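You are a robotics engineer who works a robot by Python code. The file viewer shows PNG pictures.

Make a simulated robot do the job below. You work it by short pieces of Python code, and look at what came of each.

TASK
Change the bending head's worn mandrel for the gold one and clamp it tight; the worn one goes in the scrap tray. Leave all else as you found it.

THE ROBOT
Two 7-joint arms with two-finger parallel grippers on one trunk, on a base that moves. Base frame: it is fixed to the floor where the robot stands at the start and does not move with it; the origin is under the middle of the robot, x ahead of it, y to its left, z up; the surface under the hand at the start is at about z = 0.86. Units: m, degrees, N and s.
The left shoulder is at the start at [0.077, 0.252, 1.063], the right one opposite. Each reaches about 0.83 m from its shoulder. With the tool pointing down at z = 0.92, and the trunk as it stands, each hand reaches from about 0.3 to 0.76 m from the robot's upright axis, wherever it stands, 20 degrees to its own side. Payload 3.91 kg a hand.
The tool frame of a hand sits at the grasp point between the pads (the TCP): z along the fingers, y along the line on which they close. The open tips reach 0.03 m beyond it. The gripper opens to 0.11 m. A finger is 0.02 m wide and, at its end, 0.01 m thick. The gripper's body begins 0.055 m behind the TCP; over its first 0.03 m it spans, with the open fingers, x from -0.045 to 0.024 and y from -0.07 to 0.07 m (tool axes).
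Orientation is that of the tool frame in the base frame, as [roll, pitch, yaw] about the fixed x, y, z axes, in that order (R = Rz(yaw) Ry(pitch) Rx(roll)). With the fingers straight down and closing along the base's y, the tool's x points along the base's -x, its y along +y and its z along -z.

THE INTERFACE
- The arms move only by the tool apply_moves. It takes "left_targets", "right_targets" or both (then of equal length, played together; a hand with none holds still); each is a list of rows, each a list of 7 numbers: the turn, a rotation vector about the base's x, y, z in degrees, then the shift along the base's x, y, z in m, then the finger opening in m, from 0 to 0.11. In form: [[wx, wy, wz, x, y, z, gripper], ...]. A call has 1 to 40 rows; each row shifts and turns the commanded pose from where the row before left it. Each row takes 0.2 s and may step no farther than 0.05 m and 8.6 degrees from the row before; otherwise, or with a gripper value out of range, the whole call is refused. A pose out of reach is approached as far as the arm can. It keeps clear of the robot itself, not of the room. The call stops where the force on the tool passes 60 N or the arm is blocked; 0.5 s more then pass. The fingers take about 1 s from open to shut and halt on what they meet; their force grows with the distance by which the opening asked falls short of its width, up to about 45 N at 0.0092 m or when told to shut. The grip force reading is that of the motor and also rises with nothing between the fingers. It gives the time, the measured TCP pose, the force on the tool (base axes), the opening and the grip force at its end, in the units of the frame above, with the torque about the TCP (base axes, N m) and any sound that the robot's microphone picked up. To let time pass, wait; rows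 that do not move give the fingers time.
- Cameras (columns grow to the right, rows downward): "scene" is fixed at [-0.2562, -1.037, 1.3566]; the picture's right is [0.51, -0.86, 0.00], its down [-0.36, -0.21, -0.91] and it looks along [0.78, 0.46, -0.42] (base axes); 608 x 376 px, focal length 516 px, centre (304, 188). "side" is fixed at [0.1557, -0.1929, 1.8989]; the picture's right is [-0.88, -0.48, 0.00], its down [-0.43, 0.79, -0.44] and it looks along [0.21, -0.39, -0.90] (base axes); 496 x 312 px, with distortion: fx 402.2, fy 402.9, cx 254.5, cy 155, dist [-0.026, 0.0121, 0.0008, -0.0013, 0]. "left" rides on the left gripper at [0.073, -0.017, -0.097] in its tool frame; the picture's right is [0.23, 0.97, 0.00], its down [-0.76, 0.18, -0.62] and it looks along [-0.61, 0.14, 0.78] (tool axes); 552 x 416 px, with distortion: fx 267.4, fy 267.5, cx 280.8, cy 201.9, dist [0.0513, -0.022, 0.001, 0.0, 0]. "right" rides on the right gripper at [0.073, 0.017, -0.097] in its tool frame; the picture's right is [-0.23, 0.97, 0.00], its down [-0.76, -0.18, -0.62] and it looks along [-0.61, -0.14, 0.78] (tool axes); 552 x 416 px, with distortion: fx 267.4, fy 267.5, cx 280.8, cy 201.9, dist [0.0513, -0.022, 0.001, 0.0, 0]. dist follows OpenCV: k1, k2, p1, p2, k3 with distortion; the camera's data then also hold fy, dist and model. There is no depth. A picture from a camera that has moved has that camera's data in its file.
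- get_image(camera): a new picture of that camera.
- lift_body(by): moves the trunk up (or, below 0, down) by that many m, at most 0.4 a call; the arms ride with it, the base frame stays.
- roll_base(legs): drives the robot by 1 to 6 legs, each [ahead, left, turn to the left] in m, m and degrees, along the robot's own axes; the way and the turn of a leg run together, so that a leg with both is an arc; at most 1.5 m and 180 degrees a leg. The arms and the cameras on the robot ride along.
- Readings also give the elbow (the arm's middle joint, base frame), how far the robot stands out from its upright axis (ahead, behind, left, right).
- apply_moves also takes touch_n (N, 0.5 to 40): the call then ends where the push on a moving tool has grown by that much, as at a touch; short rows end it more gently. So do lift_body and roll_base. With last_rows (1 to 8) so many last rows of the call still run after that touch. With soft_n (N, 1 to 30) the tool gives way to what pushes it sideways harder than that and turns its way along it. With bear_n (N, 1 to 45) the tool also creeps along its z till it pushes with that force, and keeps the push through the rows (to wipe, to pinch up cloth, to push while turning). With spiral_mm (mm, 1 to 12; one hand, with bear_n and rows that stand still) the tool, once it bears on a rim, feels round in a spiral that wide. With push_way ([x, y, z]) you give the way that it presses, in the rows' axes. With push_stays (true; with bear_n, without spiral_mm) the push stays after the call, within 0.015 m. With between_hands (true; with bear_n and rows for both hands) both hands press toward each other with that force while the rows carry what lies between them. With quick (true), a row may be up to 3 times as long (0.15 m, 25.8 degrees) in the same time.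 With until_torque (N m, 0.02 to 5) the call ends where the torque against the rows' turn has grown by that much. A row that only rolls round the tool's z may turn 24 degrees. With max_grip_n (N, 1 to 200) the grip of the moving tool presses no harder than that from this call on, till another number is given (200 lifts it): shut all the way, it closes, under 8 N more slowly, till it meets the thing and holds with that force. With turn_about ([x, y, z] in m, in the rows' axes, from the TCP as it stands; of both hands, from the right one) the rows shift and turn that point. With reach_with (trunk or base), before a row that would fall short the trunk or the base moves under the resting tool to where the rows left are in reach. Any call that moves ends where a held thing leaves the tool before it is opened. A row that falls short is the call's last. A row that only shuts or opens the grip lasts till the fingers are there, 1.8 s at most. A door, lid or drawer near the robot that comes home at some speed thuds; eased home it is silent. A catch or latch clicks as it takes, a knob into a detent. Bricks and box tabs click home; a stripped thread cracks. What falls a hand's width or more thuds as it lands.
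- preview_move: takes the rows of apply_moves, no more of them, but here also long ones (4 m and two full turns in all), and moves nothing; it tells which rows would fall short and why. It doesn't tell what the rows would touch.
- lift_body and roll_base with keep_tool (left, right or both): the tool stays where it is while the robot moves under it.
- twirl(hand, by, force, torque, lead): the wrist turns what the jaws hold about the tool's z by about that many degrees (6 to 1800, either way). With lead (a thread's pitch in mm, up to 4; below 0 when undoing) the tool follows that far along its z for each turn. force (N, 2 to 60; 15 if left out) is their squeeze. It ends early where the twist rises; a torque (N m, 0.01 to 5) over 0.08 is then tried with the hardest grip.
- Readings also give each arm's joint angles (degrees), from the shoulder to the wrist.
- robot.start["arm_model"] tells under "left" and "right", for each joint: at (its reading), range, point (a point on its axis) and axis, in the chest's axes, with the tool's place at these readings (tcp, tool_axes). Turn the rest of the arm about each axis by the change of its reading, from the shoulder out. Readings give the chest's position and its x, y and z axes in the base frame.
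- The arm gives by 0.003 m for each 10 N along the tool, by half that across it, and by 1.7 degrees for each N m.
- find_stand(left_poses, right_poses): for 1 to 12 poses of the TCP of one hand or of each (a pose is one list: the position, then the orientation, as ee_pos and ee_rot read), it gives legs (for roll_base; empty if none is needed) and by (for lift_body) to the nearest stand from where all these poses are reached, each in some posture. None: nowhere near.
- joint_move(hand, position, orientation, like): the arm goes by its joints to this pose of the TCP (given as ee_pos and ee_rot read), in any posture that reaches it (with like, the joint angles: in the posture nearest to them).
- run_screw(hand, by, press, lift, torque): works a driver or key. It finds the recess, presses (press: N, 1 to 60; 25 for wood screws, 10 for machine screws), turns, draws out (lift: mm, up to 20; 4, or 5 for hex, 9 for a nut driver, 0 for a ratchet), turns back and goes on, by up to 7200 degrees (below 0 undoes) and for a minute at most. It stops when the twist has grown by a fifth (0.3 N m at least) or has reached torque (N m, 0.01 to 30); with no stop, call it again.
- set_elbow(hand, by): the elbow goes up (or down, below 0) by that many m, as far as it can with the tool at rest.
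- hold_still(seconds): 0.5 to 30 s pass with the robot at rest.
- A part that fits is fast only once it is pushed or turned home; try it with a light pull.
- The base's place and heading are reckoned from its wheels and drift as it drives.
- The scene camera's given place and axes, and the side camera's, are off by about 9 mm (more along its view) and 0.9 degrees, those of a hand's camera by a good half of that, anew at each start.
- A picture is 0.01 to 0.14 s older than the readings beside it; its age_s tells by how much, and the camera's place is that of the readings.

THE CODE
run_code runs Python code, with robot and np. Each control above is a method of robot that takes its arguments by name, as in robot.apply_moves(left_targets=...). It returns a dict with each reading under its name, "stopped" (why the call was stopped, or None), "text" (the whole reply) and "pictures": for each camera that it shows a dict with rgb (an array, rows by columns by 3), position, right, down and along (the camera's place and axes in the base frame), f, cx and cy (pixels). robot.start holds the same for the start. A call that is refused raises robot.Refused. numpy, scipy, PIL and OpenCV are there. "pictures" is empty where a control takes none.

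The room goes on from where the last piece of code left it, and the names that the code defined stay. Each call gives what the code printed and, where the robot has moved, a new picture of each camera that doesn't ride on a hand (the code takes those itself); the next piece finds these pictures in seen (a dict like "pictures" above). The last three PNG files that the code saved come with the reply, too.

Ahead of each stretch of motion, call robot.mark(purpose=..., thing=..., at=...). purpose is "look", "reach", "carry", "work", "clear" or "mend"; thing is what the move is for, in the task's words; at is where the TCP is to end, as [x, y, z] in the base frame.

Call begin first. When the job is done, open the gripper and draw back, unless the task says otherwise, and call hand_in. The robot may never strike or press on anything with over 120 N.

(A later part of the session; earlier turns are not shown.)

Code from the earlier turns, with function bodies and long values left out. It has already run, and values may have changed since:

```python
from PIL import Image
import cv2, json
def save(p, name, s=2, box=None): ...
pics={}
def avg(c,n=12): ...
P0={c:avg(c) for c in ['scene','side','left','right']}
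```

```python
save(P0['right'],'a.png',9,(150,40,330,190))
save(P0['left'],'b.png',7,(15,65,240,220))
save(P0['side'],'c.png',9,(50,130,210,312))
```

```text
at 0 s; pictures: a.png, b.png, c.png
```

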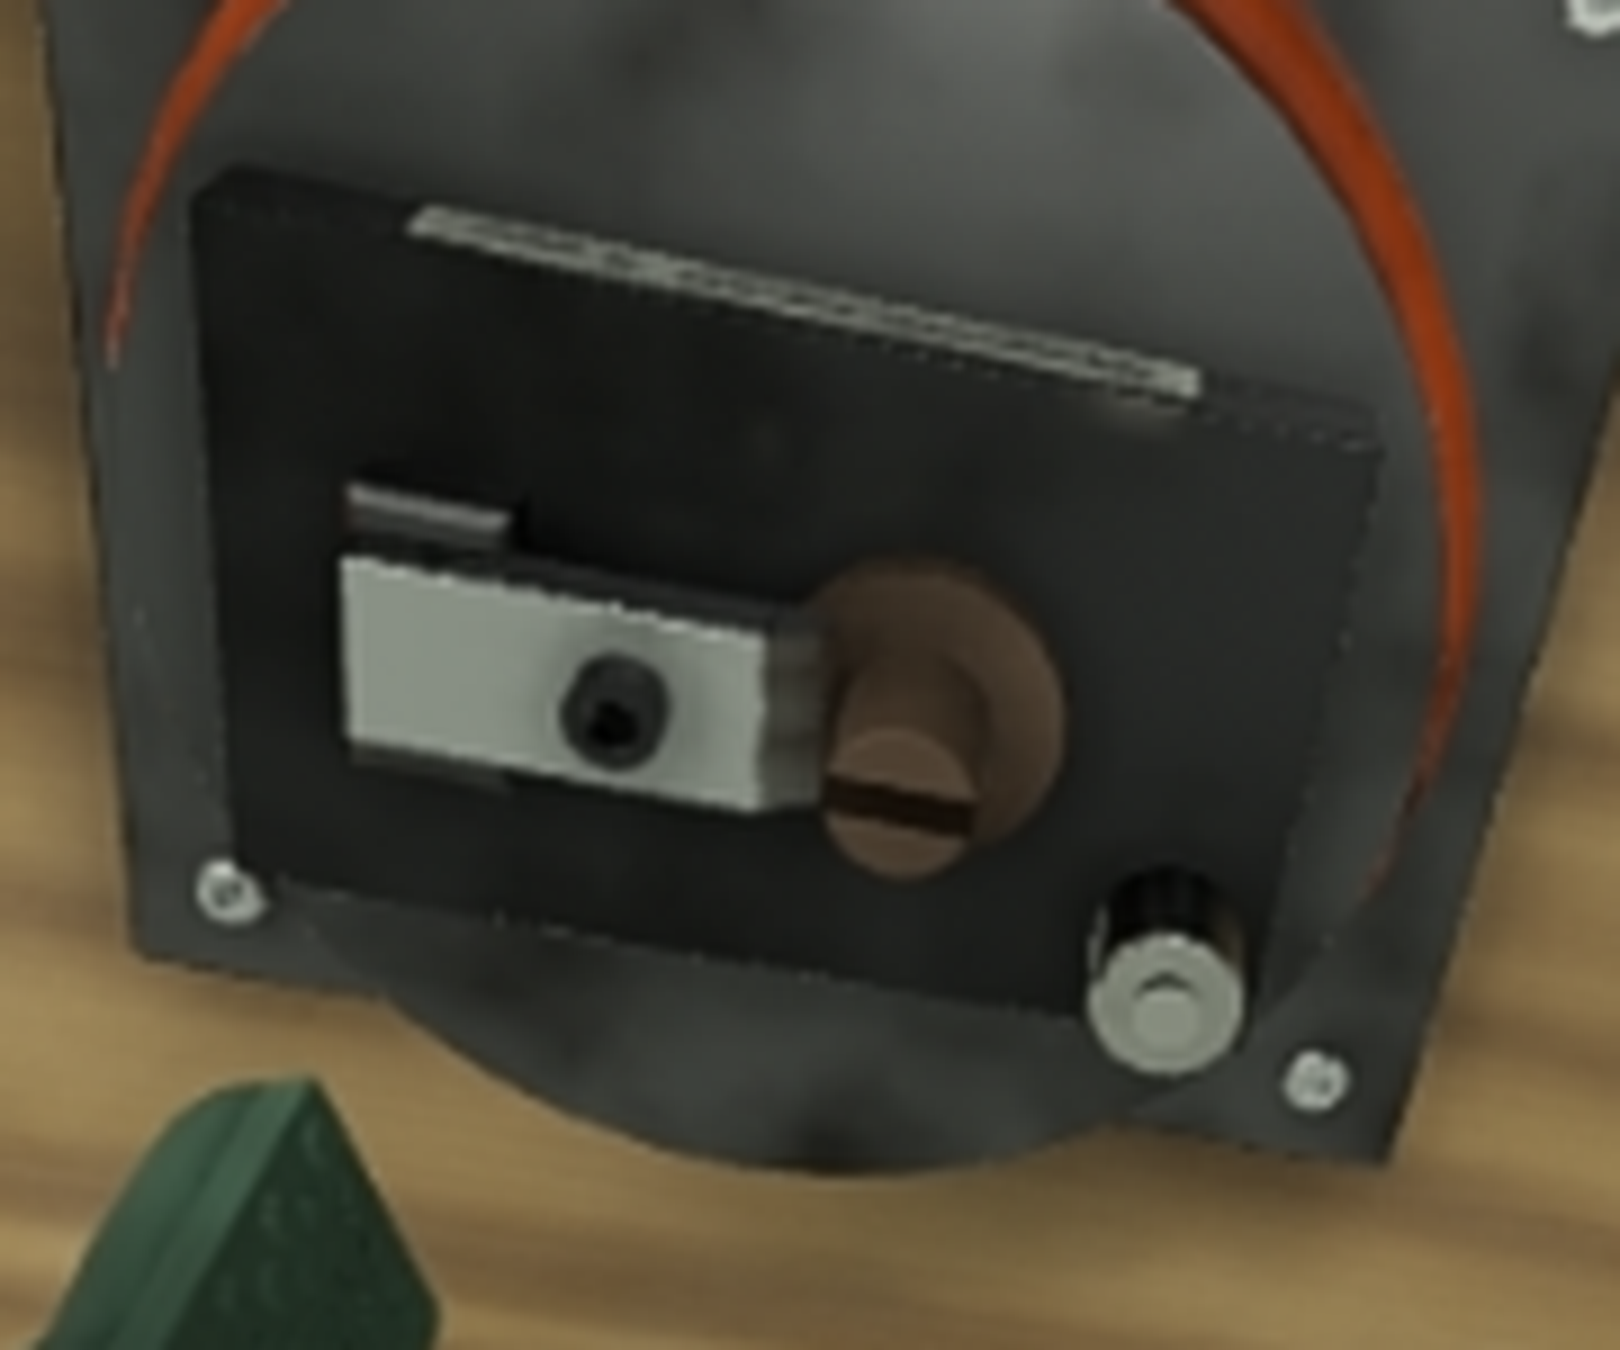

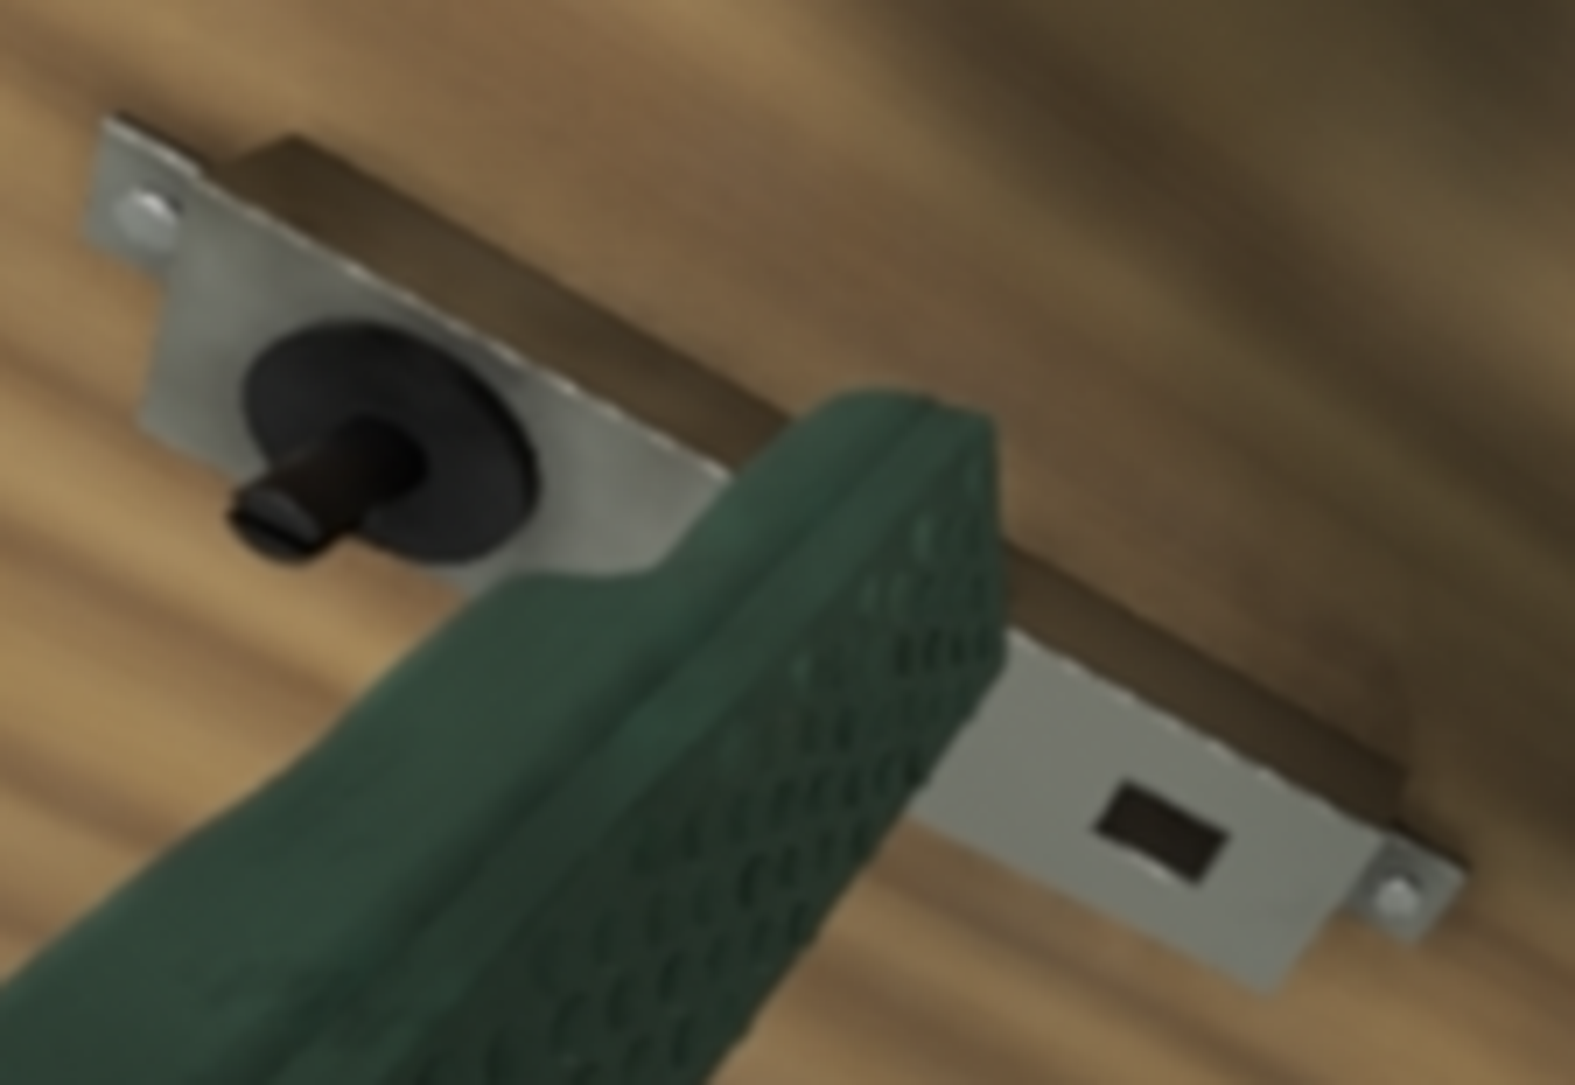

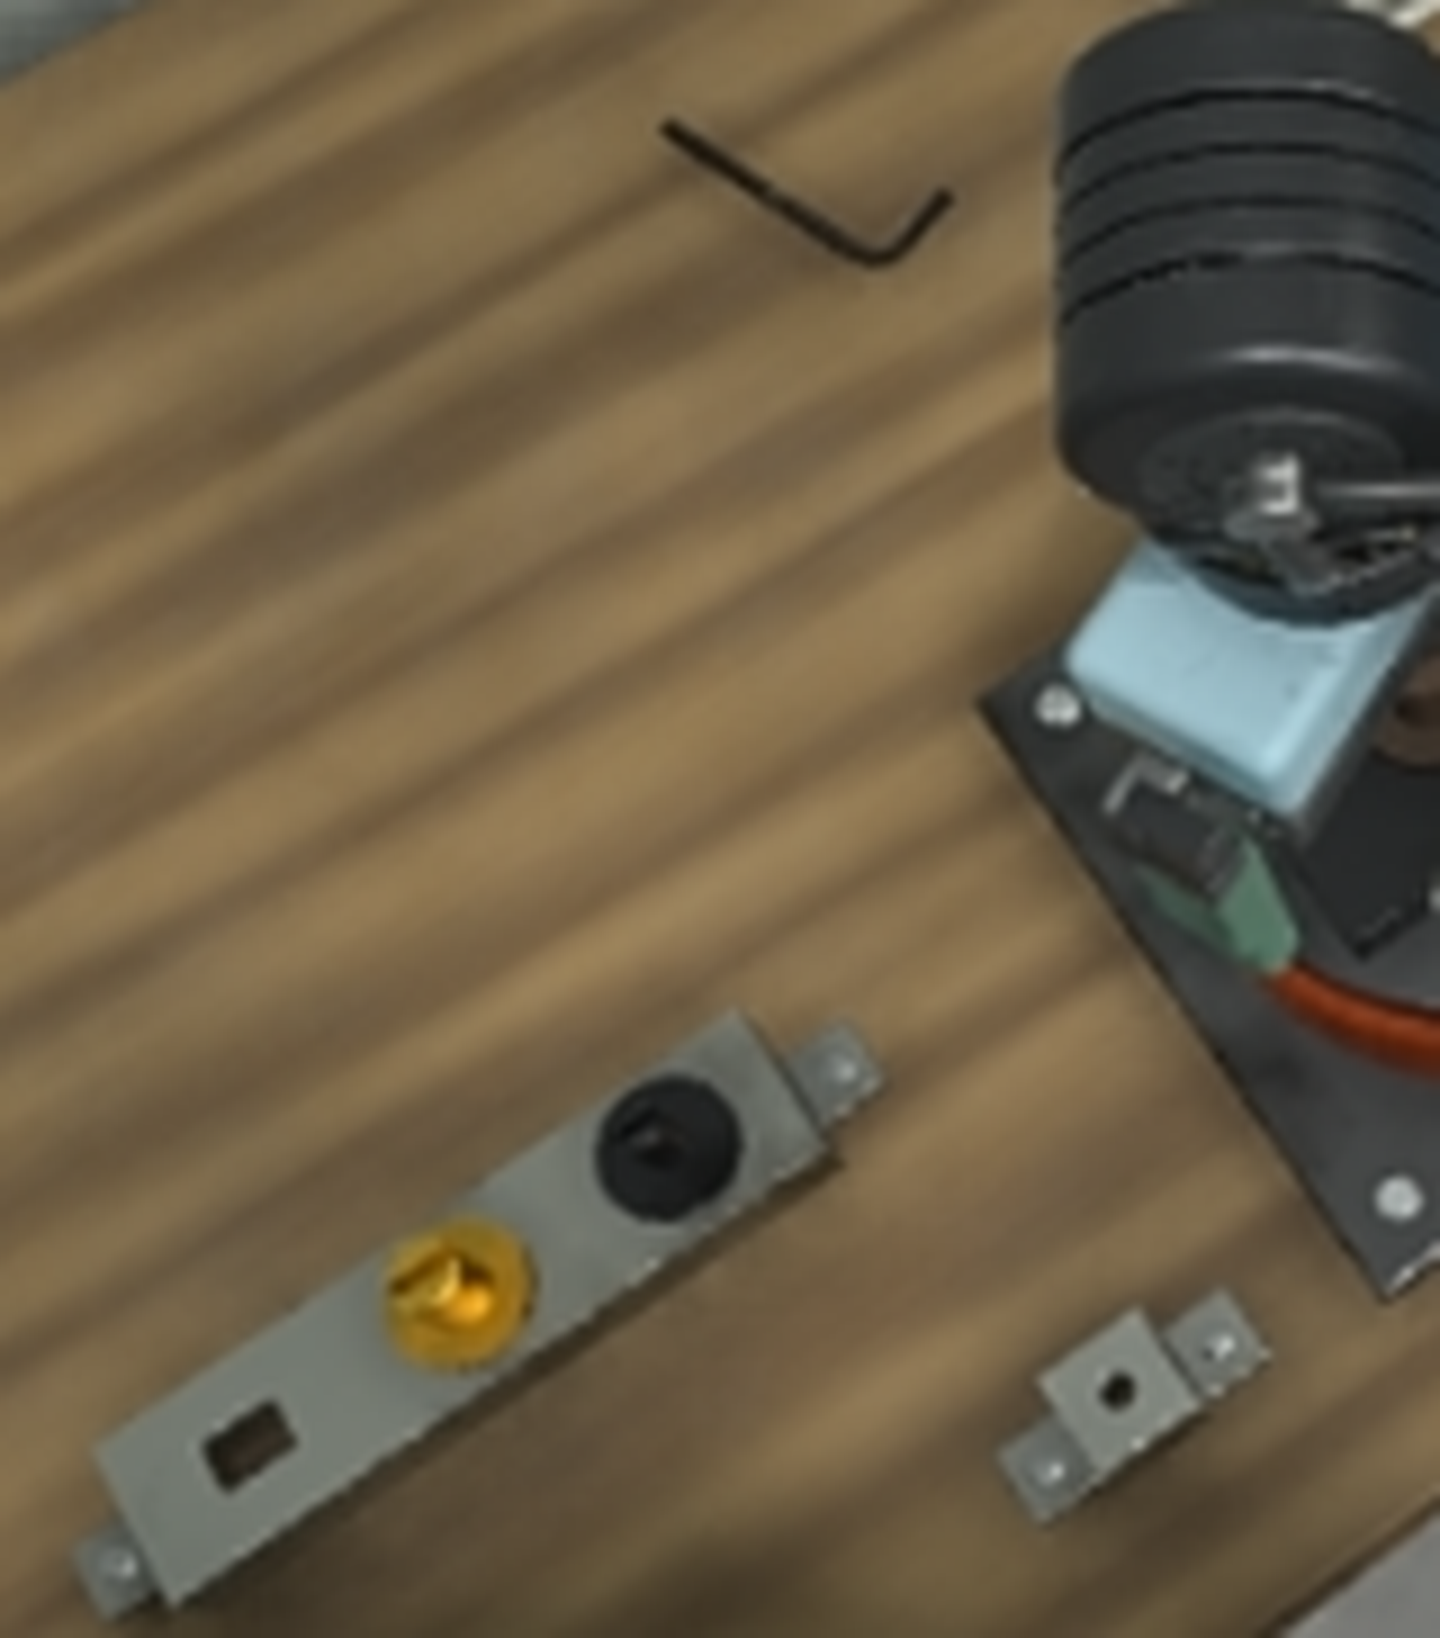

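```python
from scipy.spatial.transform import Rotation as Rot
from scipy.optimize import least_squares
from PIL import ImageDraw
np.set_printoptions(precision=4,suppress=True,linewidth=160)
def KD(p):
    K=np.array([[p['f'],0,p['cx']],[0,p.get('fy',p['f']),p['cy']],[0,0,1.]])
    return K,np.array(p.get('dist',np.zeros(5)),float)
def Rc(p):
    M=np.array([p['right'],p['down'],p['along']]).T
    u,s,vt=np.linalg.svd(M); return u@vt
def proj(p,X):
    X=np.atleast_2d(np.array(X,float)); K,D=KD(p)
    c=(X-p['position'])@Rc(p)
    x=c[:,0]/c[:,2]; y=c[:,1]/c[:,2]; r2=x*x+y*y
    k=1+D[0]*r2+D[1]*r2**2+D[4]*r2**3
    xd=x*k+2*D[2]*x*y+D[3]*(r2+2*x*x); yd=y*k+D[2]*(r2+2*y*y)+2*D[3]*x*y
    return np.squeeze(np.stack([K[0,0]*xd+K[0,2],K[1,1]*yd+K[1,2]],1))
def ray(p,uv):
    K,D=KD(p); n=cv2.undistortPoints(np.array([[uv]],float),K,D)[0,0]
    d=Rc(p)@np.array([n[0],n[1],1.]); return d/np.linalg.norm(d)
def onz(p,uv,z):
    d=ray(p,uv); return p['position']+d*(z-p['position'][2])/d[2]
def tri(obs):
    A=np.zeros((3,3));b=np.zeros(3)
    for p,uv in obs:
        d=ray(p,uv); M=np.eye(3)-np.outer(d,d); A+=M; b+=M@p['position']
    X=np.linalg.solve(A,b)
    return X,[np.round(proj(p,X)-np.array(uv),1) for p,uv in obs]
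S,D_,L,R_=P0['scene'],P0['side'],P0['left'],P0['right']
sc=lambda x,y:(100+x/8,135+y/8)
sd=lambda x,y:(50+x/9,130+y/9)
rr=lambda x,y:(150+x/9,40+y/9)
ll=lambda x,y:(15+x/7,65+y/7)
pts={
'boltNL':[(S,sc(308,702)),(D_,sd(1398,1197)),(R_,(656/2,77/2))],
'boltNR':[(S,sc(650,1066)),(D_,(938/3.5,759/3.5)),(R_,(331/2,2/2))],
'boltFR':[(S,sc(1374,812)),(R_,rr(229,890))],
'boltFL':[(D_,sd(1058,706)),(R_,rr(1316,1080))],
'park':[(S,sc(182,526)),(D_,sd(1118,1390)),(R_,(795/2,111/2))],
'screw':[(S,sc(829,396)),(R_,rr(613,718))],
'worn':[(S,sc(752,310)),(R_,rr(901,804))],
'roller':[(S,sc(793,270)),(R_,rr(1166,1015))],
'keyshort':[(S,sc(1632,473)),(D_,sd(947,195)),(R_,(497/2,445/2))],
'keylong':[(S,sc(1720,342)),(D_,sd(665,125))],
'hole':[(S,sc(390,209)),(D_,sd(250,1445)),(L,ll(1160,832))],
'blacktop':[(S,sc(545,233)),(D_,sd(637,1135)),(L,ll(275,525))],
'goldtop':[(S,sc(460,167)),(D_,sd(425,1277))],
}
for k,v in pts.items(): print(k,*tri(v))
for n,uv in [('tabFL',(153/3,507/3)),('tabBL',(803/3,372/3)),('edge',(600/3,1125/3))]: print(n,onz(S,uv,0.86))
for uv in [(693/3,858/3),(880/3,772/3),(1093/3,908/3),(895/3,1022/3)]: print('tray',onz(S,uv,0.895))
for uv in [(957/3,648/3),(1472/3,975/3),(1690/3,846/3)]: print('card',onz(S,uv,0.86))
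print('cardtop',tri([(S,(1141/3,238/3)),(D_,(514/3.5,168/3.5))]))
print('tabFR',onz(D_,(1403/3.5,515/3.5),0.86), 'FL by left',onz(L,(740/2,268/2),0.86))
```

```text
boltNL [ 0.3549 -0.3099  0.873 ] [array([ 4.9, -1.7]), array([2.1, 2.7]), array([ 1.9, -0.6])]
boltNR [ 0.2751 -0.492   0.8737] [array([ 4.1, -2. ]), array([1.5, 2.1]), array([ 1.1, -0.3])]
boltFR [ 0.434  -0.5623  0.8742] [array([ 0.9, -0.7]), array([ 0.4, -1.2])]
boltFL [ 0.5371 -0.3896  0.841 ] [array([-0. ,  1.2]), array([-1.2,  1.3])]
park [ 0.3916 -0.228   0.8849] [array([ 4.9, -1.5]), array([2. , 2.9]), array([ 2.1, -1. ])]
screw [ 0.3854 -0.4519  0.9745] [array([ 1.6, -1. ]), array([ 0.9, -2.9])]
worn [ 0.4002 -0.4179  0.9831] [array([ 1.9, -1.1]), array([ 1.2, -3.5])]
roller [ 0.4409 -0.3937  0.9736] [array([ 1.8, -1.2]), array([ 1.1, -3.2])]
keyshort [ 0.6506 -0.5095  0.8617] [array([ 2.8, -1.2]), array([1.8, 2.6]), array([1.2, 1.6])]
keylong [ 0.7475 -0.4841  0.862 ] [array([ 2.9, -1.9]), array([0.8, 2.8])]
hole [ 0.5841 -0.1082  0.891 ] [array([ 4.7, -4.1]), array([3.5, 1.4]), array([ 6.5, -3. ])]
blacktop [ 0.5317 -0.2242  0.9249] [array([ 3.7, -4.4]), array([3.1, 0.9]), array([ 9.4, -3. ])]
goldtop [ 0.5615 -0.1601  0.916 ] [array([ 3.5, -1.6]), array([1.4, 3.6])]
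tabFL [0.4502 0.1138 0.86  ]
tabBL [ 1.0306 -0.1455  0.86  ]
edge [ 0.1094 -0.666   0.86  ]
tray [ 0.2461 -0.6125  0.895 ]
tray [ 0.3625 -0.6517  0.895 ]
tray [ 0.3114 -0.8034  0.895 ]
tray [ 0.1947 -0.7626  0.895 ]
card [ 0.5705 -0.5854  0.86  ]
card [ 0.3999 -0.9663  0.86  ]
card [ 0.5713 -1.0453  0.86  ]
cardtop (array([ 0.7092, -0.6506,  1.1272]), [array([ 2.7, -2.3]), array([0.4, 2.9])])
tabFR [ 0.0412 -0.8725  0.86  ] FL by left [0.4775 0.1151 0.86  ]
at 0 s; pictures: none, as the robot has not moved
```

```python
save(P0['right'],'a.png',8,(300,10,510,190))
save(P0['right'],'b.png',16,(230,200,290,250))
save(P0['left'],'c.png',8,(50,0,130,40))
print(robot.start['text'])
```

```text
clock: 0.0
left_ee_pos: [0.4321, -0.014, 1.0918]
left_ee_rot: [180.0, 0.1, 180.0]
left_ft_force: [-0.2, 0.2, -0.9]
left_ft_torque: [0.0, 0.02, 0.03]
left_width: 0.1099
left_finger_force: 0.0
left_joint angles: [134.5, 6.2, -65.6, 90.1, 103.6, -115.2, 89.6]
left_elbow: [0.4017, 0.2598, 1.1453]
right_ee_pos: [0.3638, -0.3767, 1.1725]
right_ee_rot: [180.0, -0.1, 180.0]
right_ft_force: [1.2, 0.1, 0.9]
right_ft_torque: [0.01, -0.01, 0.0]
right_width: 0.1102
right_finger_force: 0.0
right_joint angles: [29.0, 123.0, 36.0, 106.3, -47.6, 106.1, -145.6]
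right_elbow: [0.11, -0.5202, 1.2596]
trunk travel left (down, up): [-0.326, 0.188]
robot x, y, heading: [0.0013, 0.0003, -0.0]
stands out: [0.488, 0.311, 0.328, 0.602]
chest position: [0.0612, -0.0001, 1.0731]
chest axes: [[0.8462, 0.0, -0.5328], [0.0, 1.0, 0.0], [0.5328, 0.0, 0.8462]]
at 0 s; pictures: a.png, b.png, c.png
```

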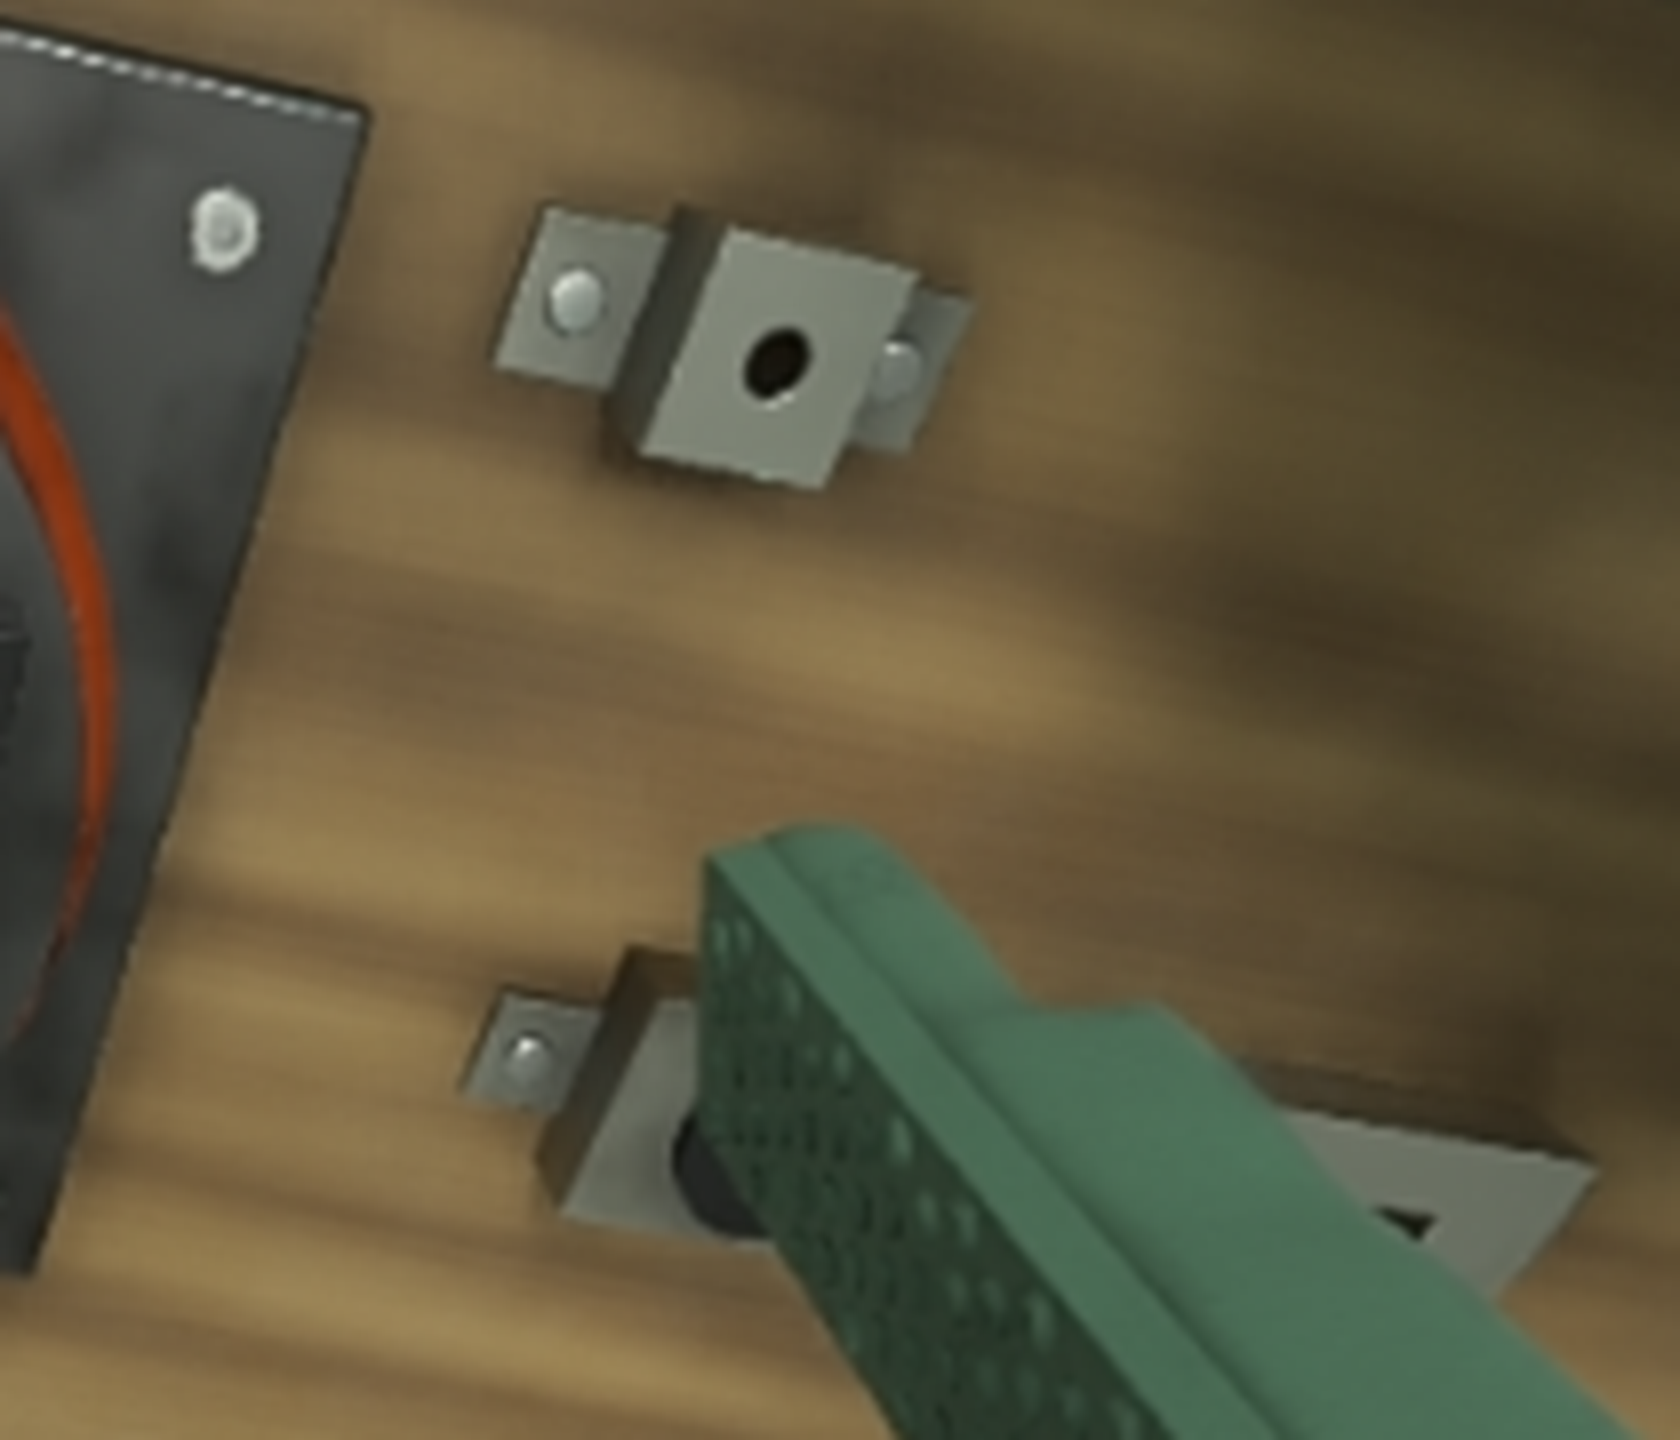

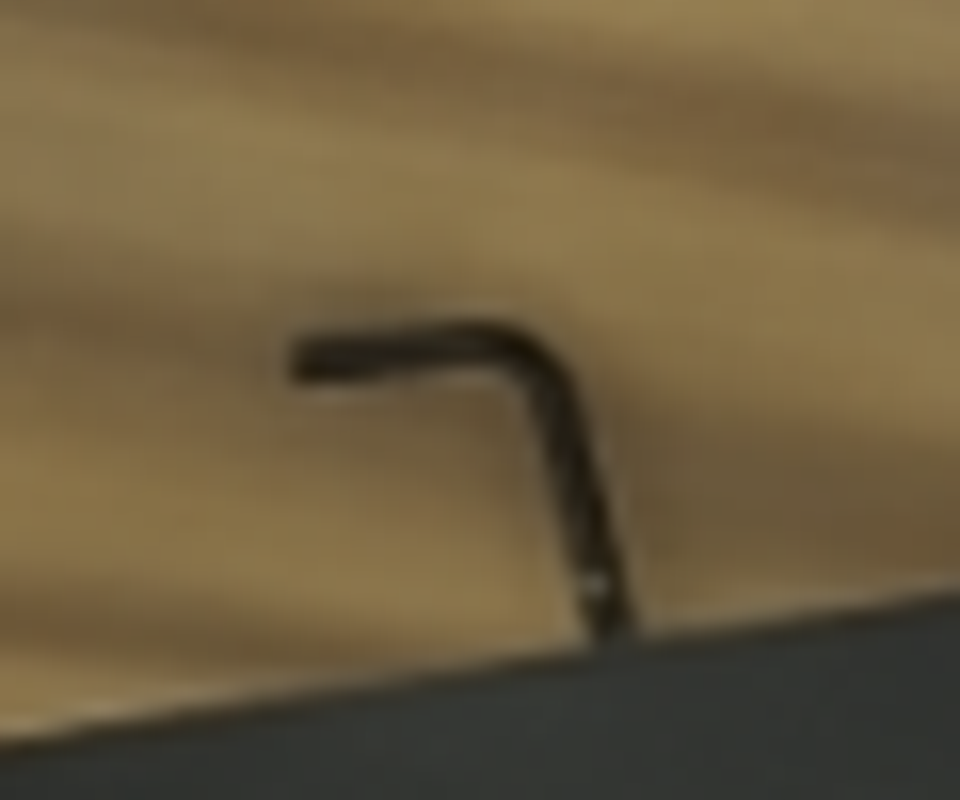

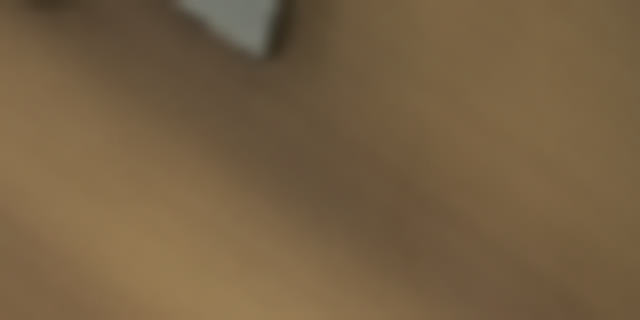

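```python
r2=lambda x,y:(300+x/8,10+y/8)
for c in P0: P0[c]['cam']=c
pts['boltNL'][2]=(R_,r2(224,229)); pts['park'][2]=(R_,r2(777,363))
pts['keyshort'][2]=(R_,(230+292/16,200+360/16))
pts.update({
'parkNR':[(S,sc(141,562)),(D_,sd(1200,1400)),(R_,r2(731,228))],
'parkNL':[(S,sc(102,517)),(D_,sd(1101,1473)),(R_,r2(921,272))],
'parkFL':[(S,sc(220,493)),(D_,sd(1037,1380)),(R_,r2(822,490))],
'parkFR':[(S,sc(263,533)),(D_,sd(1138,1309)),(R_,r2(639,453))],
'parkbR':[(S,sc(231,641)),(D_,sd(1217,1347)),(R_,r2(575,301))],
'rackbR':[(D_,sd(838,1074)),(R_,r2(527,1056)),(L,ll(146,216))],
'rackbL':[(D_,sd(119,1570)),(L,ll(1398,894))],
'rackNL':[(S,sc(274,198)),(D_,sd(177,1604)),(R_,r2(1600,1165)),(L,ll(1385,838))],
'rackFL':[(D_,sd(92,1455)),(L,ll(1270,998))],
'rackFR':[(D_,sd(738,1012)),(R_,r2(558,1215)),(L,ll(137,422))],
'rackNR':[(D_,sd(828,1147)),(R_,r2(660,996)),(L,ll(201,178))],
'tabFL':[(S,(153/3,507/3)),(L,(740/2,268/2))],
'plateNL':[(S,sc(211,712)),(D_,sd(1387,1297)),(R_,r2(370,120))],
'plateFL':[(D_,sd(978,703)),(R_,rr(1390,1165))],
'plateFR':[(S,sc(1490,840)),(R_,rr(133,957))],
'strapNR':[(S,sc(858,497)),(R_,rr(341,556))],
'strapFR':[(S,sc(953,472)),(R_,rr(349,738))],
'blkNR':[(S,sc(762,645)),(R_,rr(190,198))],
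'blkNL':[(S,sc(497,408)),(R_,rr(1385,445)),(D_,sd(1360,945))],
})
CAL={c:np.zeros(6) for c in P0}
def corr(p,e=None):
    e=CAL[p['cam']] if e is None else e
    R=Rc(p); q=dict(p); q['position']=p['position']+R@e[:3]
    R2=R@Rot.from_rotvec(e[3:]).as_matrix(); q['right'],q['down'],q['along']=R2.T
    return q
names=list(pts); cams=list(P0)
X0=np.array([tri(pts[n])[0] for n in names])
same=[['boltNL','boltNR','boltFR','boltFL'],['park','parkNR','parkNL','parkFL','parkFR'],['hole','rackNL','rackFL','rackFR','rackNR'],['plateNL','plateFL','plateFR'],['parkbR','rackbR','rackbL'],['strapNR','strapFR'],['blkNR','blkNL'],['keyshort','keylong']]
def res(v):
    E={c:v[6*i:6*i+6] for i,c in enumerate(cams)}; X=dict(zip(names,v[24:].reshape(-1,3)))
    C={c:corr(P0[c],E[c]) for c in cams}
    r=[]
    for n in names:
        for p,uv in pts[n]: r+=list((proj(C[p['cam']],X[n])-uv)/0.4)
    for c in cams:
        k=1 if c in('scene','side') else .55
        r+=list(E[c][:3]/(0.006*k))+list(E[c][3:]/np.radians(.55*k))
    for g in same:
        z=np.array([X[n][2] for n in g]); r+=list((z-z.mean())/0.0003)
    r.append((X['tabFL'][2]-0.86)/0.004); r.append((X['keyshort'][2]-X['tabFL'][2]-0.003)/0.0005)
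    return np.array(r)
sol=least_squares(res,np.r_[np.zeros(24),X0.ravel()],loss='soft_l1')
for i,c in enumerate(cams): CAL[c]=sol.x[6*i:6*i+6]; print(c,CAL[c][:3]*1000,np.degrees(CAL[c][3:]))
XP=dict(zip(names,sol.x[24:].reshape(-1,3)))
for n in names: print(n,XP[n],[np.round(proj(corr(p),XP[n])-uv,1) for p,uv in pts[n]])
ang=lambda a,b:np.degrees(np.arctan2(*(XP[b]-XP[a])[1::-1]))
print(ang('boltNR','boltNL'),ang('rackNR','rackNL'),ang('blkNR','blkNL'),ang('screw','worn'))
```

```text
scene [1.3983 1.0683 3.6586] [0.2087 0.5355 0.4782]
side [-1.3919 -0.7967  0.9868] [-0.0735  0.5448 -0.0035]
left [ 3.4086 -3.5451  4.7006] [0.3203 0.1915 0.0066]
right [-3.1039  2.8769 -5.9697] [-0.1406 -0.1949 -0.1065]
boltNL [ 0.3539 -0.3166  0.8781] [array([ 0.2, -0.1]), array([0.2, 0.1]), array([ 0.1, -0. ])]
boltNR [ 0.2733 -0.4983  0.8782] [array([0.1, 0.1]), array([ 0. , -0.3]), array([ 0.2, -0.1])]
boltFR [ 0.4357 -0.5706  0.8781] [array([-0.2,  0. ]), array([-0.1,  0.2])]
boltFL [ 0.5165 -0.3895  0.8781] [array([0.1, 0.2]), array([-0. ,  0.2])]
park [ 0.3906 -0.2353  0.8907] [array([-0. , -0.1]), array([0.1, 0.2]), array([-0. ,  0.1])]
screw [ 0.3882 -0.4597  0.977 ] [array([-0.3,  0.2]), array([-0.1,  0.2])]
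worn [ 0.4039 -0.4254  0.9853] [array([-0.,  0.]), array([-0.,  0.])]
roller [ 0.4459 -0.4008  0.9752] [array([-0.,  0.]), array([-0.,  0.])]
keyshort [ 0.6487 -0.5175  0.8644] [array([0. , 0.2]), array([ 0.1, -0. ]), array([0.2, 0.1])]
keylong [ 0.7429 -0.494   0.8644] [array([ 0.1, -0.1]), array([0. , 0.1])]
hole [ 0.5872 -0.1116  0.8858] [array([0.4, 0.3]), array([0.2, 0.2]), array([0.1, 0.1])]
blacktop [ 0.5342 -0.2285  0.9201] [array([-0.3,  0. ]), array([ 0.2, -0.5]), array([0.1, 0. ])]
goldtop [ 0.5606 -0.1705  0.9201] [array([-0.2,  0.1]), array([-0.1, -0.2])]
parkNR [ 0.37   -0.2431  0.8907] [array([-0.1,  0.1]), array([-0. ,  0.4]), array([-0.1,  0.1])]
parkNL [ 0.3829 -0.2146  0.8907] [array([0. , 0.3]), array([-0.1,  0.4]), array([-0.1,  0.1])]
parkFL [ 0.4112 -0.2273  0.8906] [array([ 0.2, -0.5]), array([0.2, 0. ]), array([ 0. , -0.1])]
parkFR [ 0.3984 -0.2562  0.8906] [array([ 0. , -0.2]), array([-0. , -0.2]), array([ 0. , -0.1])]
parkbR [ 0.3791 -0.2605  0.8689] [array([-0.1, -0. ]), array([ 0.1, -0.6]), array([0.1, 0. ])]
rackbR [ 0.5147 -0.2721  0.8689] [array([ 0.1, -0.7]), array([0.1, 0.1]), array([ 0.1, -0.2])]
rackbL [ 0.6049 -0.0685  0.8689] [array([ 0.1, -0.1]), array([0.1, 0.1])]
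rackNL [ 0.5786 -0.0701  0.8858] [array([ 0.3, -0.2]), array([-0.2,  0.4]), array([-0.1, -0.1]), array([-0.1, -0.1])]
rackFL [ 0.6239 -0.0896  0.8858] [array([-0.1, -0.2]), array([ 0.1, -0.2])]
rackFR [ 0.5428 -0.2707  0.8858] [array([ 0.2, -0.2]), array([ 0. , -0.2]), array([0. , 0.1])]
rackNR [ 0.4987 -0.2502  0.8856] [array([-0.3,  0.4]), array([0.3, 0.1]), array([-0.4, -0. ])]
tabFL [0.4719 0.1156 0.8613] [array([-0.3, -0.1]), array([-0.1,  0.1])]
plateNL [ 0.3452 -0.2923  0.873 ] [array([ 0.4, -0.1]), array([-0.5, -0.1]), array([ 0. , -0.4])]
plateFL [ 0.5408 -0.3796  0.873 ] [array([-0.3,  0.1]), array([-0.2, -0.1])]
plateFR [ 0.4457 -0.5963  0.873 ] [array([-0.,  0.]), array([-0.,  0.])]
strapNR [ 0.3639 -0.4877  0.9687] [array([-0.1,  0.1]), array([-0. ,  0.1])]
strapFR [ 0.3856 -0.497   0.9687] [array([ 0.2, -0.2]), array([ 0. , -0.1])]
blkNR [ 0.3249 -0.493   0.9525] [array([ 0.2, -0.3]), array([ 0. , -0.1])]
blkNL [ 0.3849 -0.358   0.9525] [array([-0.7,  0.3]), array([-0.3,  0.1]), array([-0.7,  0.1])]
66.08422483992436 66.07321699266977 66.03048484899703 65.406676624344
at 0 s; pictures: none, as the robot has not moved
```

```python
Dc=corr(D_);Sc=corr(S);Rr=corr(R_)
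kl=[onz(Dc,sd(*uv),0.8644) for uv in [(665,125),(840,245),(947,195),(900,247)]]
print(kl)
kl2=[onz(Sc,sc(*uv),0.8644) for uv in [(1720,342),(1570,428),(1632,473),(1570,457)]]
print(kl2)
print([onz(Rr,(230+x/16,200+y/16),0.8644) for x,y in [(612,630),(555,410),(292,360),(470,342)]])
def Rdown(az):  # tool x azimuth
    a=np.radians(az); x=np.array([np.cos(a),np.sin(a),0]); z=np.array([0,0,-1.]); return np.array([x,np.cross(z,x),z]).T
def rpy(R): return Rot.from_matrix(R).as_euler('xyz',degrees=True)
def Rm(e): return Rot.from_euler('xyz',e,degrees=True).as_matrix()
def pose(p,R): return [float(v) for v in list(p)+list(rpy(R))]
def dirv(a): return np.array([np.cos(np.radians(a)),np.sin(np.radians(a)),0])
sx=XP['screw']
rp=[pose([0.65,-0.507,0.893],Rdown(82)),pose([0.65,-0.507,1.0],Rdown(82)),pose([0.388,-0.46,1.0],Rdown(66)),pose([0.388,-0.46,1.06],Rdown(66)),pose([0.39,-0.235,0.92],Rdown(66)),pose([0.56,-0.17,0.925],Rdown(66)),pose([0.56,-0.17,1.03],Rdown(66)),pose([0.283,-0.712,0.92],Rdown(66))]
lp=[pose(sx+0.045*dirv(a)+[0,0,h],Rdown(a+180)) for a in (30,90,170) for h in (0.05,0.09)]
print(robot.find_stand(left_poses=lp,right_poses=rp))
AM=robot.start['arm_model']
def fk(h,q):
    m=AM[h]; R=np.eye(3); t=np.zeros(3); js=[]
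    for i in range(7):
        a=np.array(m['axis'][i]);a/=np.linalg.norm(a);p=np.array(m['point'][i]); js.append(R@p+t)
        Ri=Rot.from_rotvec(a*np.radians(q[i]-m['at'][i])).as_matrix()
        t=R@(p-Ri@p)+t; R=R@Ri
    return R@np.array(m['tcp'])+t,R@np.array(m['tool_axes']),js
Cp=np.array(robot.start['chest position']);CA=np.array(robot.start['chest axes']).T
for h in AM:
    p,R,js=fk(h,AM[h]['at']); print(h,CA@p+Cp,rpy(CA@R),rpy(CA@R.T),[CA@j+Cp for j in js])
```

```text
[array([ 0.7432, -0.4943,  0.8644]), array([ 0.6686, -0.4863,  0.8644]), array([ 0.649 , -0.5173,  0.8644]), array([ 0.6515, -0.4949,  0.8644])]
[array([ 0.7423, -0.4941,  0.8644]), array([ 0.6671, -0.4865,  0.8644]), array([ 0.6496, -0.5169,  0.8644]), array([ 0.6503, -0.4965,  0.8644])]
[array([ 0.7073, -0.4898,  0.8644]), array([ 0.6649, -0.4864,  0.8644]), array([ 0.6484, -0.5177,  0.8644]), array([ 0.6505, -0.494 ,  0.8644])]
{'stopped': None, 'text': 'legs: None\nby: None', 'legs': None, 'by': None, 'pictures': {}}
left [ 0.4329 -0.0139  1.0925] [ 179.8426  -64.397  -179.8581] [ 179.9424    0.0049 -179.9638] [array([0.0781, 0.1819, 1.0624]), array([0.0781, 0.2519, 1.0624]), array([0.1751, 0.2627, 1.0836]), array([0.4016, 0.2609, 1.1458]), array([0.4314, 0.1751, 1.1939]), array([ 0.4329, -0.0141,  1.2826]), array([ 0.4329, -0.014 ,  1.2276])]
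right [ 0.3648 -0.3762  1.1715] [ 179.9356  -64.4049 -179.9282] [ 179.9838    0.0128 -179.9736] [array([ 0.0781, -0.1821,  1.0624]), array([ 0.0781, -0.2521,  1.0624]), array([ 0.0811, -0.3358,  1.1168]), array([ 0.1133, -0.5215,  1.2569]), array([ 0.1991, -0.4896,  1.3036]), array([ 0.3647, -0.3762,  1.3615]), array([ 0.3647, -0.3762,  1.3065])]
at 0 s; pictures: scene, side
```

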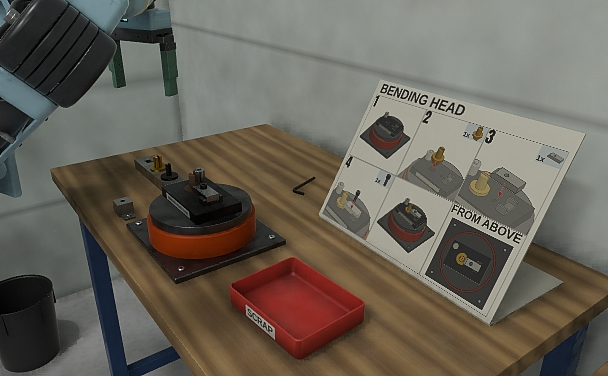

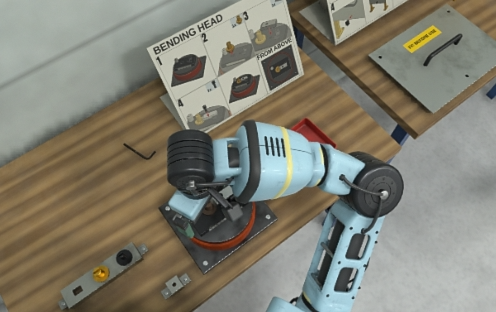

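```python
AX={h:[np.array(a)/np.linalg.norm(a) for a in AM[h]['axis']] for h in AM}
PT={h:[np.array(a) for a in AM[h]['point']] for h in AM}
def rod(a,t):
    K=np.array([[0,-a[2],a[1]],[a[2],0,-a[0]],[-a[1],a[0],0]]); return np.eye(3)+np.sin(t)*K+(1-np.cos(t))*K@K
def fk(h,q):
    m=AM[h]; R=np.eye(3); t=np.zeros(3); js=[];ax=[]
    for i in range(7):
        a=AX[h][i];p=PT[h][i]; js.append(R@p+t); ax.append(R@a)
        Ri=rod(a,np.radians(q[i]-m['at'][i]))
        t=R@(p-Ri@p)+t; R=R@Ri
    return R@np.array(m['tcp'])+t,R@np.array(m['tool_axes']).T,js,ax
def ik(h,p,R,q0,it=60):
    q=np.array(q0,float); lo,hi=np.array(AM[h]['range']).T; mid=(lo+hi)/2; half=(hi-lo)/2
    for k in range(it):
        pp,RR,js,ax=fk(h,q)
        e=np.r_[p-pp,0.3*Rot.from_matrix(R@RR.T).as_rotvec()]
        J=np.array([np.r_[np.cross(a,pp-j),0.3*a] for a,j in zip(ax,js)]).T
        Ji=J.T@np.linalg.inv(J@J.T+1e-4*np.eye(6))
        dq=Ji@e
        if k<it-8: dq=dq+(np.eye(7)-Ji@J)@(-0.3*((q-mid)/half)**5)
        dq*=min(1,0.4/max(np.abs(dq).max(),1e-9))
        q=np.clip(q+np.degrees(dq),lo,hi)
    return q,np.linalg.norm(e),js
def chest(bx,by,hd,dz=0):
    Rz=rod(np.array([0,0,1.]),np.radians(hd)); return Rz@Cp+[bx,by,dz],Rz@CA
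def test(stand,h,poses,q0):
    c,A=chest(*stand)
    for P in poses:
        q,e,js=ik(h,A.T@(np.array(P[:3])-c),A.T@Rm(P[3:]),q0)
        print(h,np.round(P,2),np.round(q),round(e,4),'elbow',np.round(A@js[3]+c,2))
for st in [(0.06,-0.18,-15,0),(0.07,-0.16,-24,0)]:
    print(st)
    test(st,'right',rp,[100,60,-40,80,0,90,0]); test(st,'left',lp,[120,10,-65,70,100,-100,0])
print(robot.find_stand(right_poses=rp)['text'])
print(robot.find_stand(left_poses=lp)['text'])
print(robot.find_stand(left_poses=lp[2:4],right_poses=rp[:4])['text'])
```

```text
(0.06, -0.18, -15, 0)
right [  0.65  -0.51   0.89 180.     0.    82.  ] [127.  20. -95.  60. -84.  89. -57.] 0.0 elbow [ 0.36 -0.61  1.09]
right [  0.65  -0.51   1.   180.     0.    82.  ] [137.  17. -96.  54. -77.  97. -60.] 0.0 elbow [ 0.36 -0.59  1.15]
right [  0.39  -0.46   1.   180.     0.    66.  ] [140.  48. -85. 126. -69.  98.  -1.] 0.0 elbow [ 0.24 -0.72  1.14]
right [  0.39  -0.46   1.06 180.     0.    66.  ] [146.  46. -81. 121. -62. 103.  -2.] 0.0 elbow [ 0.23 -0.71  1.17]
right [  0.39  -0.24   0.92 180.     0.    66.  ] [134.   8. -91. 117. -79.  85.  28.] 0.0 elbow [ 0.38 -0.54  1.13]
right [  0.56  -0.17   0.92 180.     0.    66.  ] [132. -11. -94.  68. -79.  88.  -2.] 0.0 elbow [ 0.4  -0.43  1.12]
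right [  0.56  -0.17   1.03 180.     0.    66.  ] [144. -13. -90.  61. -69.  96.  -6.] 0.0 elbow [ 0.38 -0.42  1.18]
right [  0.28  -0.71   0.92 180.     0.    66.  ] [ 56. 106. -24. 126. -78.  82. -53.] 0.0 elbow [-0.02 -0.75  1.15]
left [   0.43   -0.44    1.03 -180.      0.   -150.  ] [143. -13. -86.  72. 109. -96. 132.] 0.0 elbow [ 0.46 -0.13  1.18]
left [   0.43   -0.44    1.07 -180.      0.   -150.  ] [147. -14. -83.  68. 112. -99. 129.] 0.0 elbow [ 0.45 -0.14  1.2 ]
left [  0.39  -0.41   1.03 180.     0.   -90.  ] [ 170.  -15. -116.   84.  151.  -68.  172.] 0.0497 elbow [ 0.38 -0.12  1.29]
left [  0.39  -0.41   1.07 180.     0.   -90.  ] [ 170.  -14. -112.   80.  150.  -75.  172.] 0.0524 elbow [ 0.39 -0.12  1.29]
left [  0.34  -0.45   1.03 180.     0.   -10.  ] [144. -19. -82.  77. 109. -96. -77.] 0.0 elbow [ 0.44 -0.16  1.18]
left [  0.34  -0.45   1.07 180.     0.   -10.  ] [148. -19. -79.  73. 112. -99. -79.] 0.0 elbow [ 0.43 -0.16  1.2 ]
(0.07, -0.16, -24, 0)
right [  0.65  -0.51   0.89 180.     0.    82.  ] [126.   4. -94.  43. -85.  90. -68.] 0.0 elbow [ 0.35 -0.55  1.08]
right [  0.65  -0.51   1.   180.     0.    82.  ] [136.   0. -95.  34. -79.  99. -72.] 0.0 elbow [ 0.35 -0.53  1.14]
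right [  0.39  -0.46   1.   180.     0.    66.  ] [140.  40. -87. 120. -71.  96.  -9.] 0.0 elbow [ 0.2  -0.7   1.15]
right [  0.39  -0.46   1.06 180.     0.    66.  ] [146.  38. -84. 114. -64. 101. -10.] 0.0 elbow [ 0.2  -0.69  1.18]
right [  0.39  -0.24   0.92 180.     0.    66.  ] [135.   2. -91. 114. -79.  85.  21.] 0.0 elbow [ 0.34 -0.54  1.13]
right [  0.56  -0.17   0.92 180.     0.    66.  ] [132. -20. -93.  61. -79.  89.  -9.] 0.0 elbow [ 0.37 -0.41  1.11]
right [  0.56  -0.17   1.03 180.     0.    66.  ] [144. -22. -89.  53. -69.  96. -14.] 0.0 elbow [ 0.35 -0.39  1.18]
right [  0.28  -0.71   0.92 180.     0.    66.  ] [115.  81. -74. 118. -87.  99. -53.] 0.0 elbow [-0.02 -0.75  1.06]
left [   0.43   -0.44    1.03 -180.      0.   -150.  ] [143.  -5. -87.  79. 110. -95. 139.] 0.0 elbow [ 0.5  -0.14  1.18]
left [   0.43   -0.44    1.07 -180.      0.   -150.  ] [147.  -6. -85.  75. 113. -98. 137.] 0.0 elbow [ 0.49 -0.14  1.2 ]
left [  0.39  -0.41   1.03 180.     0.   -90.  ] [ 170.  -12. -122.   90.  157.  -64.  172.] 0.0846 elbow [ 0.41 -0.14  1.29]
left [  0.39  -0.41   1.07 180.     0.   -90.  ] [ 170.   -9. -118.   86.  155.  -71.  172.] 0.0883 elbow [ 0.42 -0.13  1.29]
left [  0.34  -0.45   1.03 180.     0.   -10.  ] [142. -13. -82.  82. 109. -96. -69.] 0.0 elbow [ 0.47 -0.18  1.18]
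left [  0.34  -0.45   1.07 180.     0.   -10.  ] [146. -13. -80.  77. 112. -99. -71.] 0.0 elbow [ 0.46 -0.17  1.2 ]
legs: [[0.0, -0.15, 0.0], [0.0, 0.0, 15.0]]
by: 0.0
legs: [[0.0, -0.375, 0.0]]
by: 0.0
legs: [[0.075, -0.3, 0.0]]
by: 0.1
at 0 s; pictures: scene, side
```

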